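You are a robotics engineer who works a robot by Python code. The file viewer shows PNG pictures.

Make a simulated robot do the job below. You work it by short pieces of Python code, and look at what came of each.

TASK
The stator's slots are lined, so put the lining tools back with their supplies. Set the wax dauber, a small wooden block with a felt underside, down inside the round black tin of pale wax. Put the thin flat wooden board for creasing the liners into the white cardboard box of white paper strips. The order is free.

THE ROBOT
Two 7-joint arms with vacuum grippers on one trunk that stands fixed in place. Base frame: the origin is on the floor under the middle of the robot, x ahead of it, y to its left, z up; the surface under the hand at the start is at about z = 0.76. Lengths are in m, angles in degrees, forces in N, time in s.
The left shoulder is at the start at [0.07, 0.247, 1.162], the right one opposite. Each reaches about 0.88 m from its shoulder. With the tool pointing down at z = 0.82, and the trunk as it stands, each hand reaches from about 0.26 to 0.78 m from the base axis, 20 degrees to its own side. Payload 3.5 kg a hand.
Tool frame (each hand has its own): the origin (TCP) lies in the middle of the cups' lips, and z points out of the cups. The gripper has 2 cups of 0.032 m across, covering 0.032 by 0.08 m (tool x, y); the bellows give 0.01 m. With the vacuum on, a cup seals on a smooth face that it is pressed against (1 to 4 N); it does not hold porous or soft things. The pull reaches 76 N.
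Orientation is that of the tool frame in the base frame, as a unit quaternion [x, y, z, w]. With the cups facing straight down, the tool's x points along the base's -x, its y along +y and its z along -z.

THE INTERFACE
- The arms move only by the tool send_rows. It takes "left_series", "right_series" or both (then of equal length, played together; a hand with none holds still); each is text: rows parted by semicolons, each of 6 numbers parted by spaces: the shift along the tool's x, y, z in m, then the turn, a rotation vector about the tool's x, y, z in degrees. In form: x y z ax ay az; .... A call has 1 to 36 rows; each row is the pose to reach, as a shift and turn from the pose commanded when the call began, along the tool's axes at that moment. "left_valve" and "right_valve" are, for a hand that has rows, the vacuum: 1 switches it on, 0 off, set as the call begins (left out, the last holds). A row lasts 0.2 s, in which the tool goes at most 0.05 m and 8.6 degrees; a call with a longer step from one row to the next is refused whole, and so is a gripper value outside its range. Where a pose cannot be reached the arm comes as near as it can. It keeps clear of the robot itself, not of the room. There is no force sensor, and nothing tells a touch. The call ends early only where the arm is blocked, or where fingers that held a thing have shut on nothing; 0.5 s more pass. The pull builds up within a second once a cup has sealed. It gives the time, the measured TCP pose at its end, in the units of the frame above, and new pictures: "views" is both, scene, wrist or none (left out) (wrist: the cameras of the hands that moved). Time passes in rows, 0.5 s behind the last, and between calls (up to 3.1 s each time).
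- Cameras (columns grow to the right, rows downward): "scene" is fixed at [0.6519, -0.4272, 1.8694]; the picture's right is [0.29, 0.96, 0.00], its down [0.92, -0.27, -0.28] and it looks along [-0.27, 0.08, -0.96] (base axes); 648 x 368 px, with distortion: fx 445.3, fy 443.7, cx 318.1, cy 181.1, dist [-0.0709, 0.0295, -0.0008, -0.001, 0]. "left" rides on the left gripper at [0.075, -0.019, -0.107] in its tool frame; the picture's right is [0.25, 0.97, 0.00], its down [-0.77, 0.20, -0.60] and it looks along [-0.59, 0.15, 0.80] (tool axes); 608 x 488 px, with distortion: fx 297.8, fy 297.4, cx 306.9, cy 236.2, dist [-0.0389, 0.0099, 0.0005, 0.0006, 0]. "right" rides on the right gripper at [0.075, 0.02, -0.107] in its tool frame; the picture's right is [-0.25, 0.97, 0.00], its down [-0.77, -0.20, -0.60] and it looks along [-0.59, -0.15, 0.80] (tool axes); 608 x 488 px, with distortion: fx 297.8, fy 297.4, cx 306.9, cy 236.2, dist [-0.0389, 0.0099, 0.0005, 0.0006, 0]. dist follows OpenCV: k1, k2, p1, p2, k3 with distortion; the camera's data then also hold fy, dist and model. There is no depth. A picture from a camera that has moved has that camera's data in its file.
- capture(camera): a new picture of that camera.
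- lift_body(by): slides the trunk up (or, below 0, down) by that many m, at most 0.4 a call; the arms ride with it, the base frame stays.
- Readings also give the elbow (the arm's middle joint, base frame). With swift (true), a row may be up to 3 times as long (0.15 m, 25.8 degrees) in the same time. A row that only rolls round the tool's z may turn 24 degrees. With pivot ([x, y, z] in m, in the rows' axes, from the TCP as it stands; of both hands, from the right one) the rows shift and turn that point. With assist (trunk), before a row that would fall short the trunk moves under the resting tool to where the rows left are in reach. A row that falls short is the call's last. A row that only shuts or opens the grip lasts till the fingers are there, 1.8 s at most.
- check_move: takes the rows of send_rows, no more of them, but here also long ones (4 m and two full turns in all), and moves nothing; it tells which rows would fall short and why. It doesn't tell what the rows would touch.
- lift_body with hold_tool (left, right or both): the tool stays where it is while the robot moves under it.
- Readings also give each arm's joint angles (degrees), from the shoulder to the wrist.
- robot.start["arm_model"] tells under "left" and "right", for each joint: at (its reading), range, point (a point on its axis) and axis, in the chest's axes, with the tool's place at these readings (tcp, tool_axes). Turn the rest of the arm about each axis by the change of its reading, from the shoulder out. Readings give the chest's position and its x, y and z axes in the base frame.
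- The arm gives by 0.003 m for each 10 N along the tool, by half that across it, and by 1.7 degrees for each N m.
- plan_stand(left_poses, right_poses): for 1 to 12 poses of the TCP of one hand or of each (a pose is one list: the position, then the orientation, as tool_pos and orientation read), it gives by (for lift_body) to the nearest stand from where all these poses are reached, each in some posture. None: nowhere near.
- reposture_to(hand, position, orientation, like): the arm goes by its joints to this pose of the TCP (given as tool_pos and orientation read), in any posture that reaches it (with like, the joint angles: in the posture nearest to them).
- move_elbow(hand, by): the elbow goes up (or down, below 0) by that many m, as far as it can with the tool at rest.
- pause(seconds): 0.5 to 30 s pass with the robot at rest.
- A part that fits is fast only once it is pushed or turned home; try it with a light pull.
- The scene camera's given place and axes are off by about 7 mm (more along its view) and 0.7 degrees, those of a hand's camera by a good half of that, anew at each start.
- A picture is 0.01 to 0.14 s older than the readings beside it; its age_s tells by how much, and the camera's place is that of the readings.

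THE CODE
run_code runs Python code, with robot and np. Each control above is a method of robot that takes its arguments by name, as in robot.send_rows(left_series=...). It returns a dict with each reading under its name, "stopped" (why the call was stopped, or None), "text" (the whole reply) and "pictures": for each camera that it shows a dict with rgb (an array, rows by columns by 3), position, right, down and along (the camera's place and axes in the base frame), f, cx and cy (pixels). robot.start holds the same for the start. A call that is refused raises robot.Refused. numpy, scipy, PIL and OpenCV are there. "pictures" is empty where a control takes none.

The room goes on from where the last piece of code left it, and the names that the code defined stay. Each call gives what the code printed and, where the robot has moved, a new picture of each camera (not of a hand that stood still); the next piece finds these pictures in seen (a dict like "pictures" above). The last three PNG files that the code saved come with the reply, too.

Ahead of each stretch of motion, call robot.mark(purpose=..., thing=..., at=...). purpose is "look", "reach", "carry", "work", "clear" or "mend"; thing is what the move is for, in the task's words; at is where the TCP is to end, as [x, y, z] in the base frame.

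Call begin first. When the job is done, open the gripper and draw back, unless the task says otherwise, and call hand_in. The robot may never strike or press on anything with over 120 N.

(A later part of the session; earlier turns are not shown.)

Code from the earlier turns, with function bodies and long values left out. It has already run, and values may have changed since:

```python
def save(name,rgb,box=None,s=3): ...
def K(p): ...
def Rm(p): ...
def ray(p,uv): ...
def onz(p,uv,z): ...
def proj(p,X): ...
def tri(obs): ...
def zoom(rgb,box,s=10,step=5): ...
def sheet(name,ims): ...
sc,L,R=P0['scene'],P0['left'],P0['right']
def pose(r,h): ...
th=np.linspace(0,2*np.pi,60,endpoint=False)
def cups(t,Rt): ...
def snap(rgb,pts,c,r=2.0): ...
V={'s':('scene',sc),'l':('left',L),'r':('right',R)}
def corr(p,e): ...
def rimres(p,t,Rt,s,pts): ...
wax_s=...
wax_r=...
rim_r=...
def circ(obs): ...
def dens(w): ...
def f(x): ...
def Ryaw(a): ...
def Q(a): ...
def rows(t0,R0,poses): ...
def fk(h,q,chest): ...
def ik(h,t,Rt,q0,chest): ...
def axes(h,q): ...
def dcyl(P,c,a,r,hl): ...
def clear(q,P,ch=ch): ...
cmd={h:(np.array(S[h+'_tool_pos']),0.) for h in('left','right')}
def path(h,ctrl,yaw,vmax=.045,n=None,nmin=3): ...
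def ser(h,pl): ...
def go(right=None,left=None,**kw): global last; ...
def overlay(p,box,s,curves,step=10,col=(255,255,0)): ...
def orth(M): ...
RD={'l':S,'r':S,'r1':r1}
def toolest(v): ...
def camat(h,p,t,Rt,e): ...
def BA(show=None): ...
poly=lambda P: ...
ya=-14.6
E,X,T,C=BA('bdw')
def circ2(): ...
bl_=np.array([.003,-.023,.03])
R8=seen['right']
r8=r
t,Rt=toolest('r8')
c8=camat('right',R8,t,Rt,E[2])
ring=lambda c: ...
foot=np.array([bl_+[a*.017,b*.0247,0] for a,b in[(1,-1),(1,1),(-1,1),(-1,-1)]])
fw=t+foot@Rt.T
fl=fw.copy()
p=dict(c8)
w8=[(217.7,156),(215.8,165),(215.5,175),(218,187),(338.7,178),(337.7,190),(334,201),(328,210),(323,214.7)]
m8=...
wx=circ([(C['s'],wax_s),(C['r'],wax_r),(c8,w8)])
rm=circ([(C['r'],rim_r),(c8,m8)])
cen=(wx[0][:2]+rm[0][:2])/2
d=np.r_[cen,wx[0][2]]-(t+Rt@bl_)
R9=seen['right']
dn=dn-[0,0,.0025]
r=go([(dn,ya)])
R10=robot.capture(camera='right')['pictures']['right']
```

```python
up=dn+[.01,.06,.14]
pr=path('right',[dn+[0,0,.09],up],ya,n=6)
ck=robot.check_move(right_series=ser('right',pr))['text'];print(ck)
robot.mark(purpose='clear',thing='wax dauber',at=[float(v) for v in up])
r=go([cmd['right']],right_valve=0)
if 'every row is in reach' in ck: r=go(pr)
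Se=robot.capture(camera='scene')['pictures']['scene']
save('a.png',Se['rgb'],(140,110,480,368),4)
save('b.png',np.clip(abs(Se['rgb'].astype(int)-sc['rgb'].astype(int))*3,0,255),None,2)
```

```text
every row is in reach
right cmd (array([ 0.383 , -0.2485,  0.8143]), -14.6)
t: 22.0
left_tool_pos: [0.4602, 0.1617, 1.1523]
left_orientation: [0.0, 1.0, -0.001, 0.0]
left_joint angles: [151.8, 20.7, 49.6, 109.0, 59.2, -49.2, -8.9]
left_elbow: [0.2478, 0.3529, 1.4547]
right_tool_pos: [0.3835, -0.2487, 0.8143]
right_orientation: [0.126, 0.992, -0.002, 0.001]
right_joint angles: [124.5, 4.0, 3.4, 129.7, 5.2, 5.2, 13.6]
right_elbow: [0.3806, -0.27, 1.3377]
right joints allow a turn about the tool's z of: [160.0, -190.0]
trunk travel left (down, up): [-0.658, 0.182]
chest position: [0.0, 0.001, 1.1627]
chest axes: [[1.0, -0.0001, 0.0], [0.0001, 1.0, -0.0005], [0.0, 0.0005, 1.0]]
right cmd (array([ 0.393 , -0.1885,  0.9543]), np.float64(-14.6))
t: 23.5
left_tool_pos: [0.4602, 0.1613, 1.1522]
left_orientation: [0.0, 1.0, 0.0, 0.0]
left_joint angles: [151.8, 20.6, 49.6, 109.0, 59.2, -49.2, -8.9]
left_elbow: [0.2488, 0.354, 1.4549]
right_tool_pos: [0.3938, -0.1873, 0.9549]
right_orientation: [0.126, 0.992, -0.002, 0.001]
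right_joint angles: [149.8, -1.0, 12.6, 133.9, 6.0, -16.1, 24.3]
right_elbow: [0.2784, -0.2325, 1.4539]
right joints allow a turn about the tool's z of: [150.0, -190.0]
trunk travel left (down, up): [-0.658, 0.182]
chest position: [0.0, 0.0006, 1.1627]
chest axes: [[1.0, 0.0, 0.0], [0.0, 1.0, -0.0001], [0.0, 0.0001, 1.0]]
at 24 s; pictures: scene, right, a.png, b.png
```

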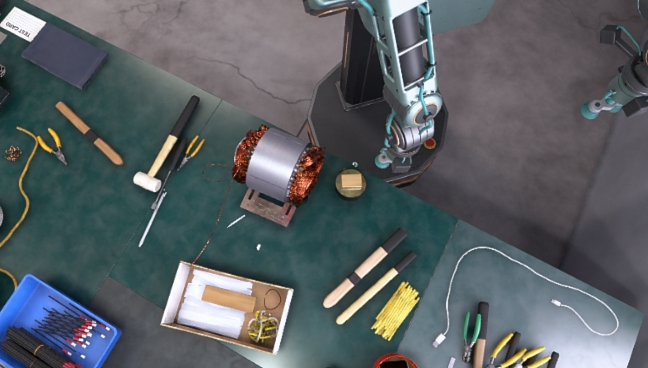

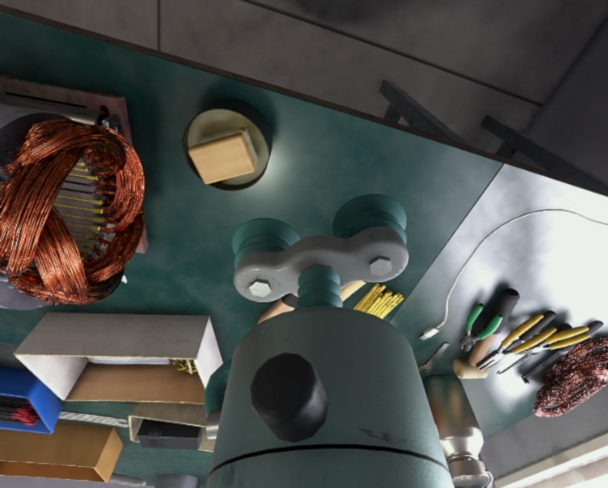

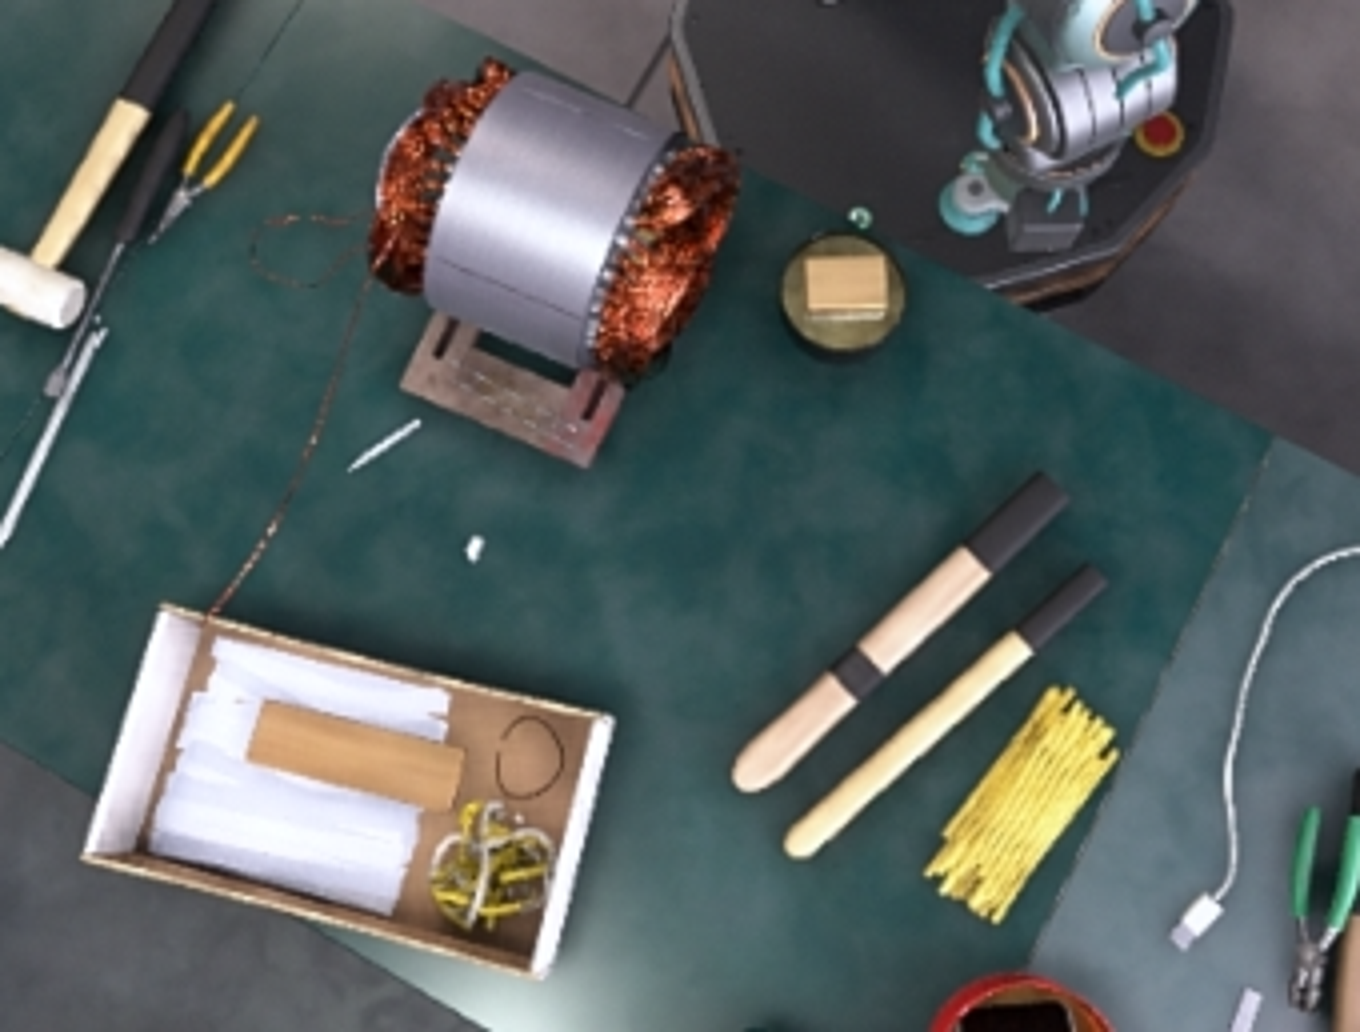

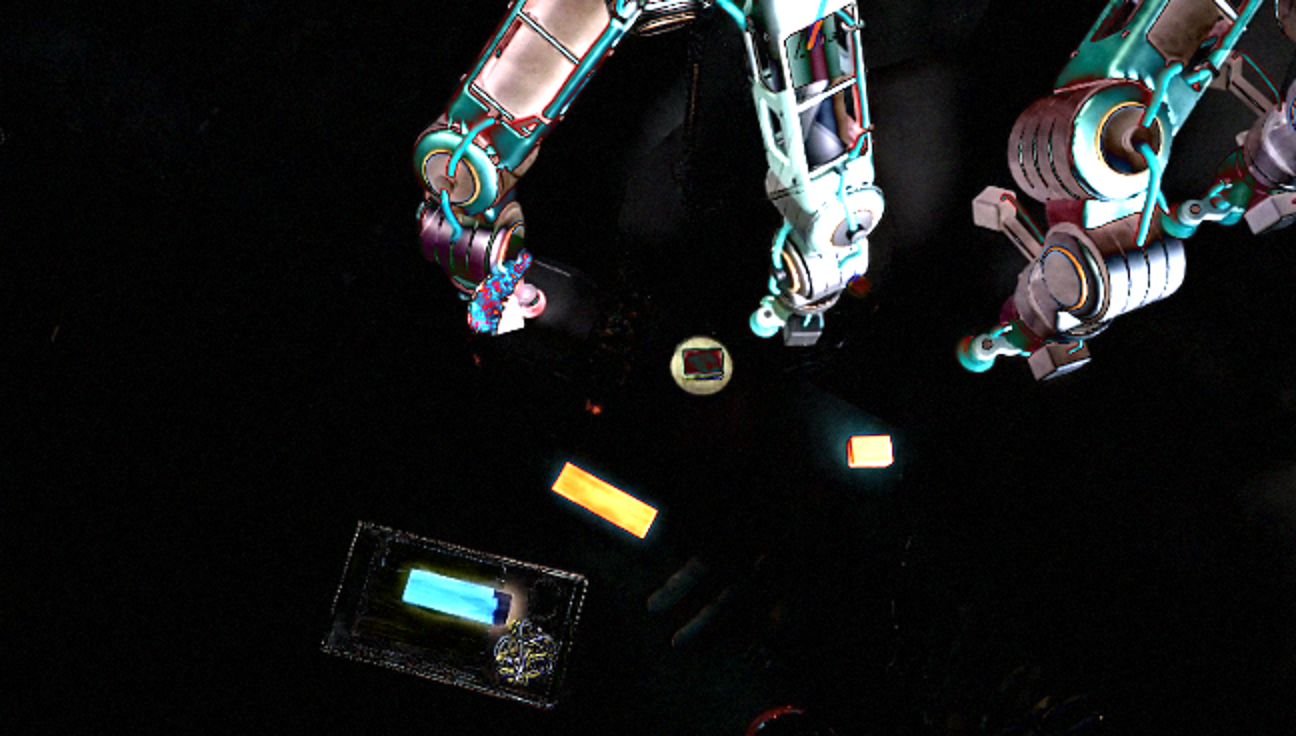

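Request:
hand_in()

```text
Handed in.
```

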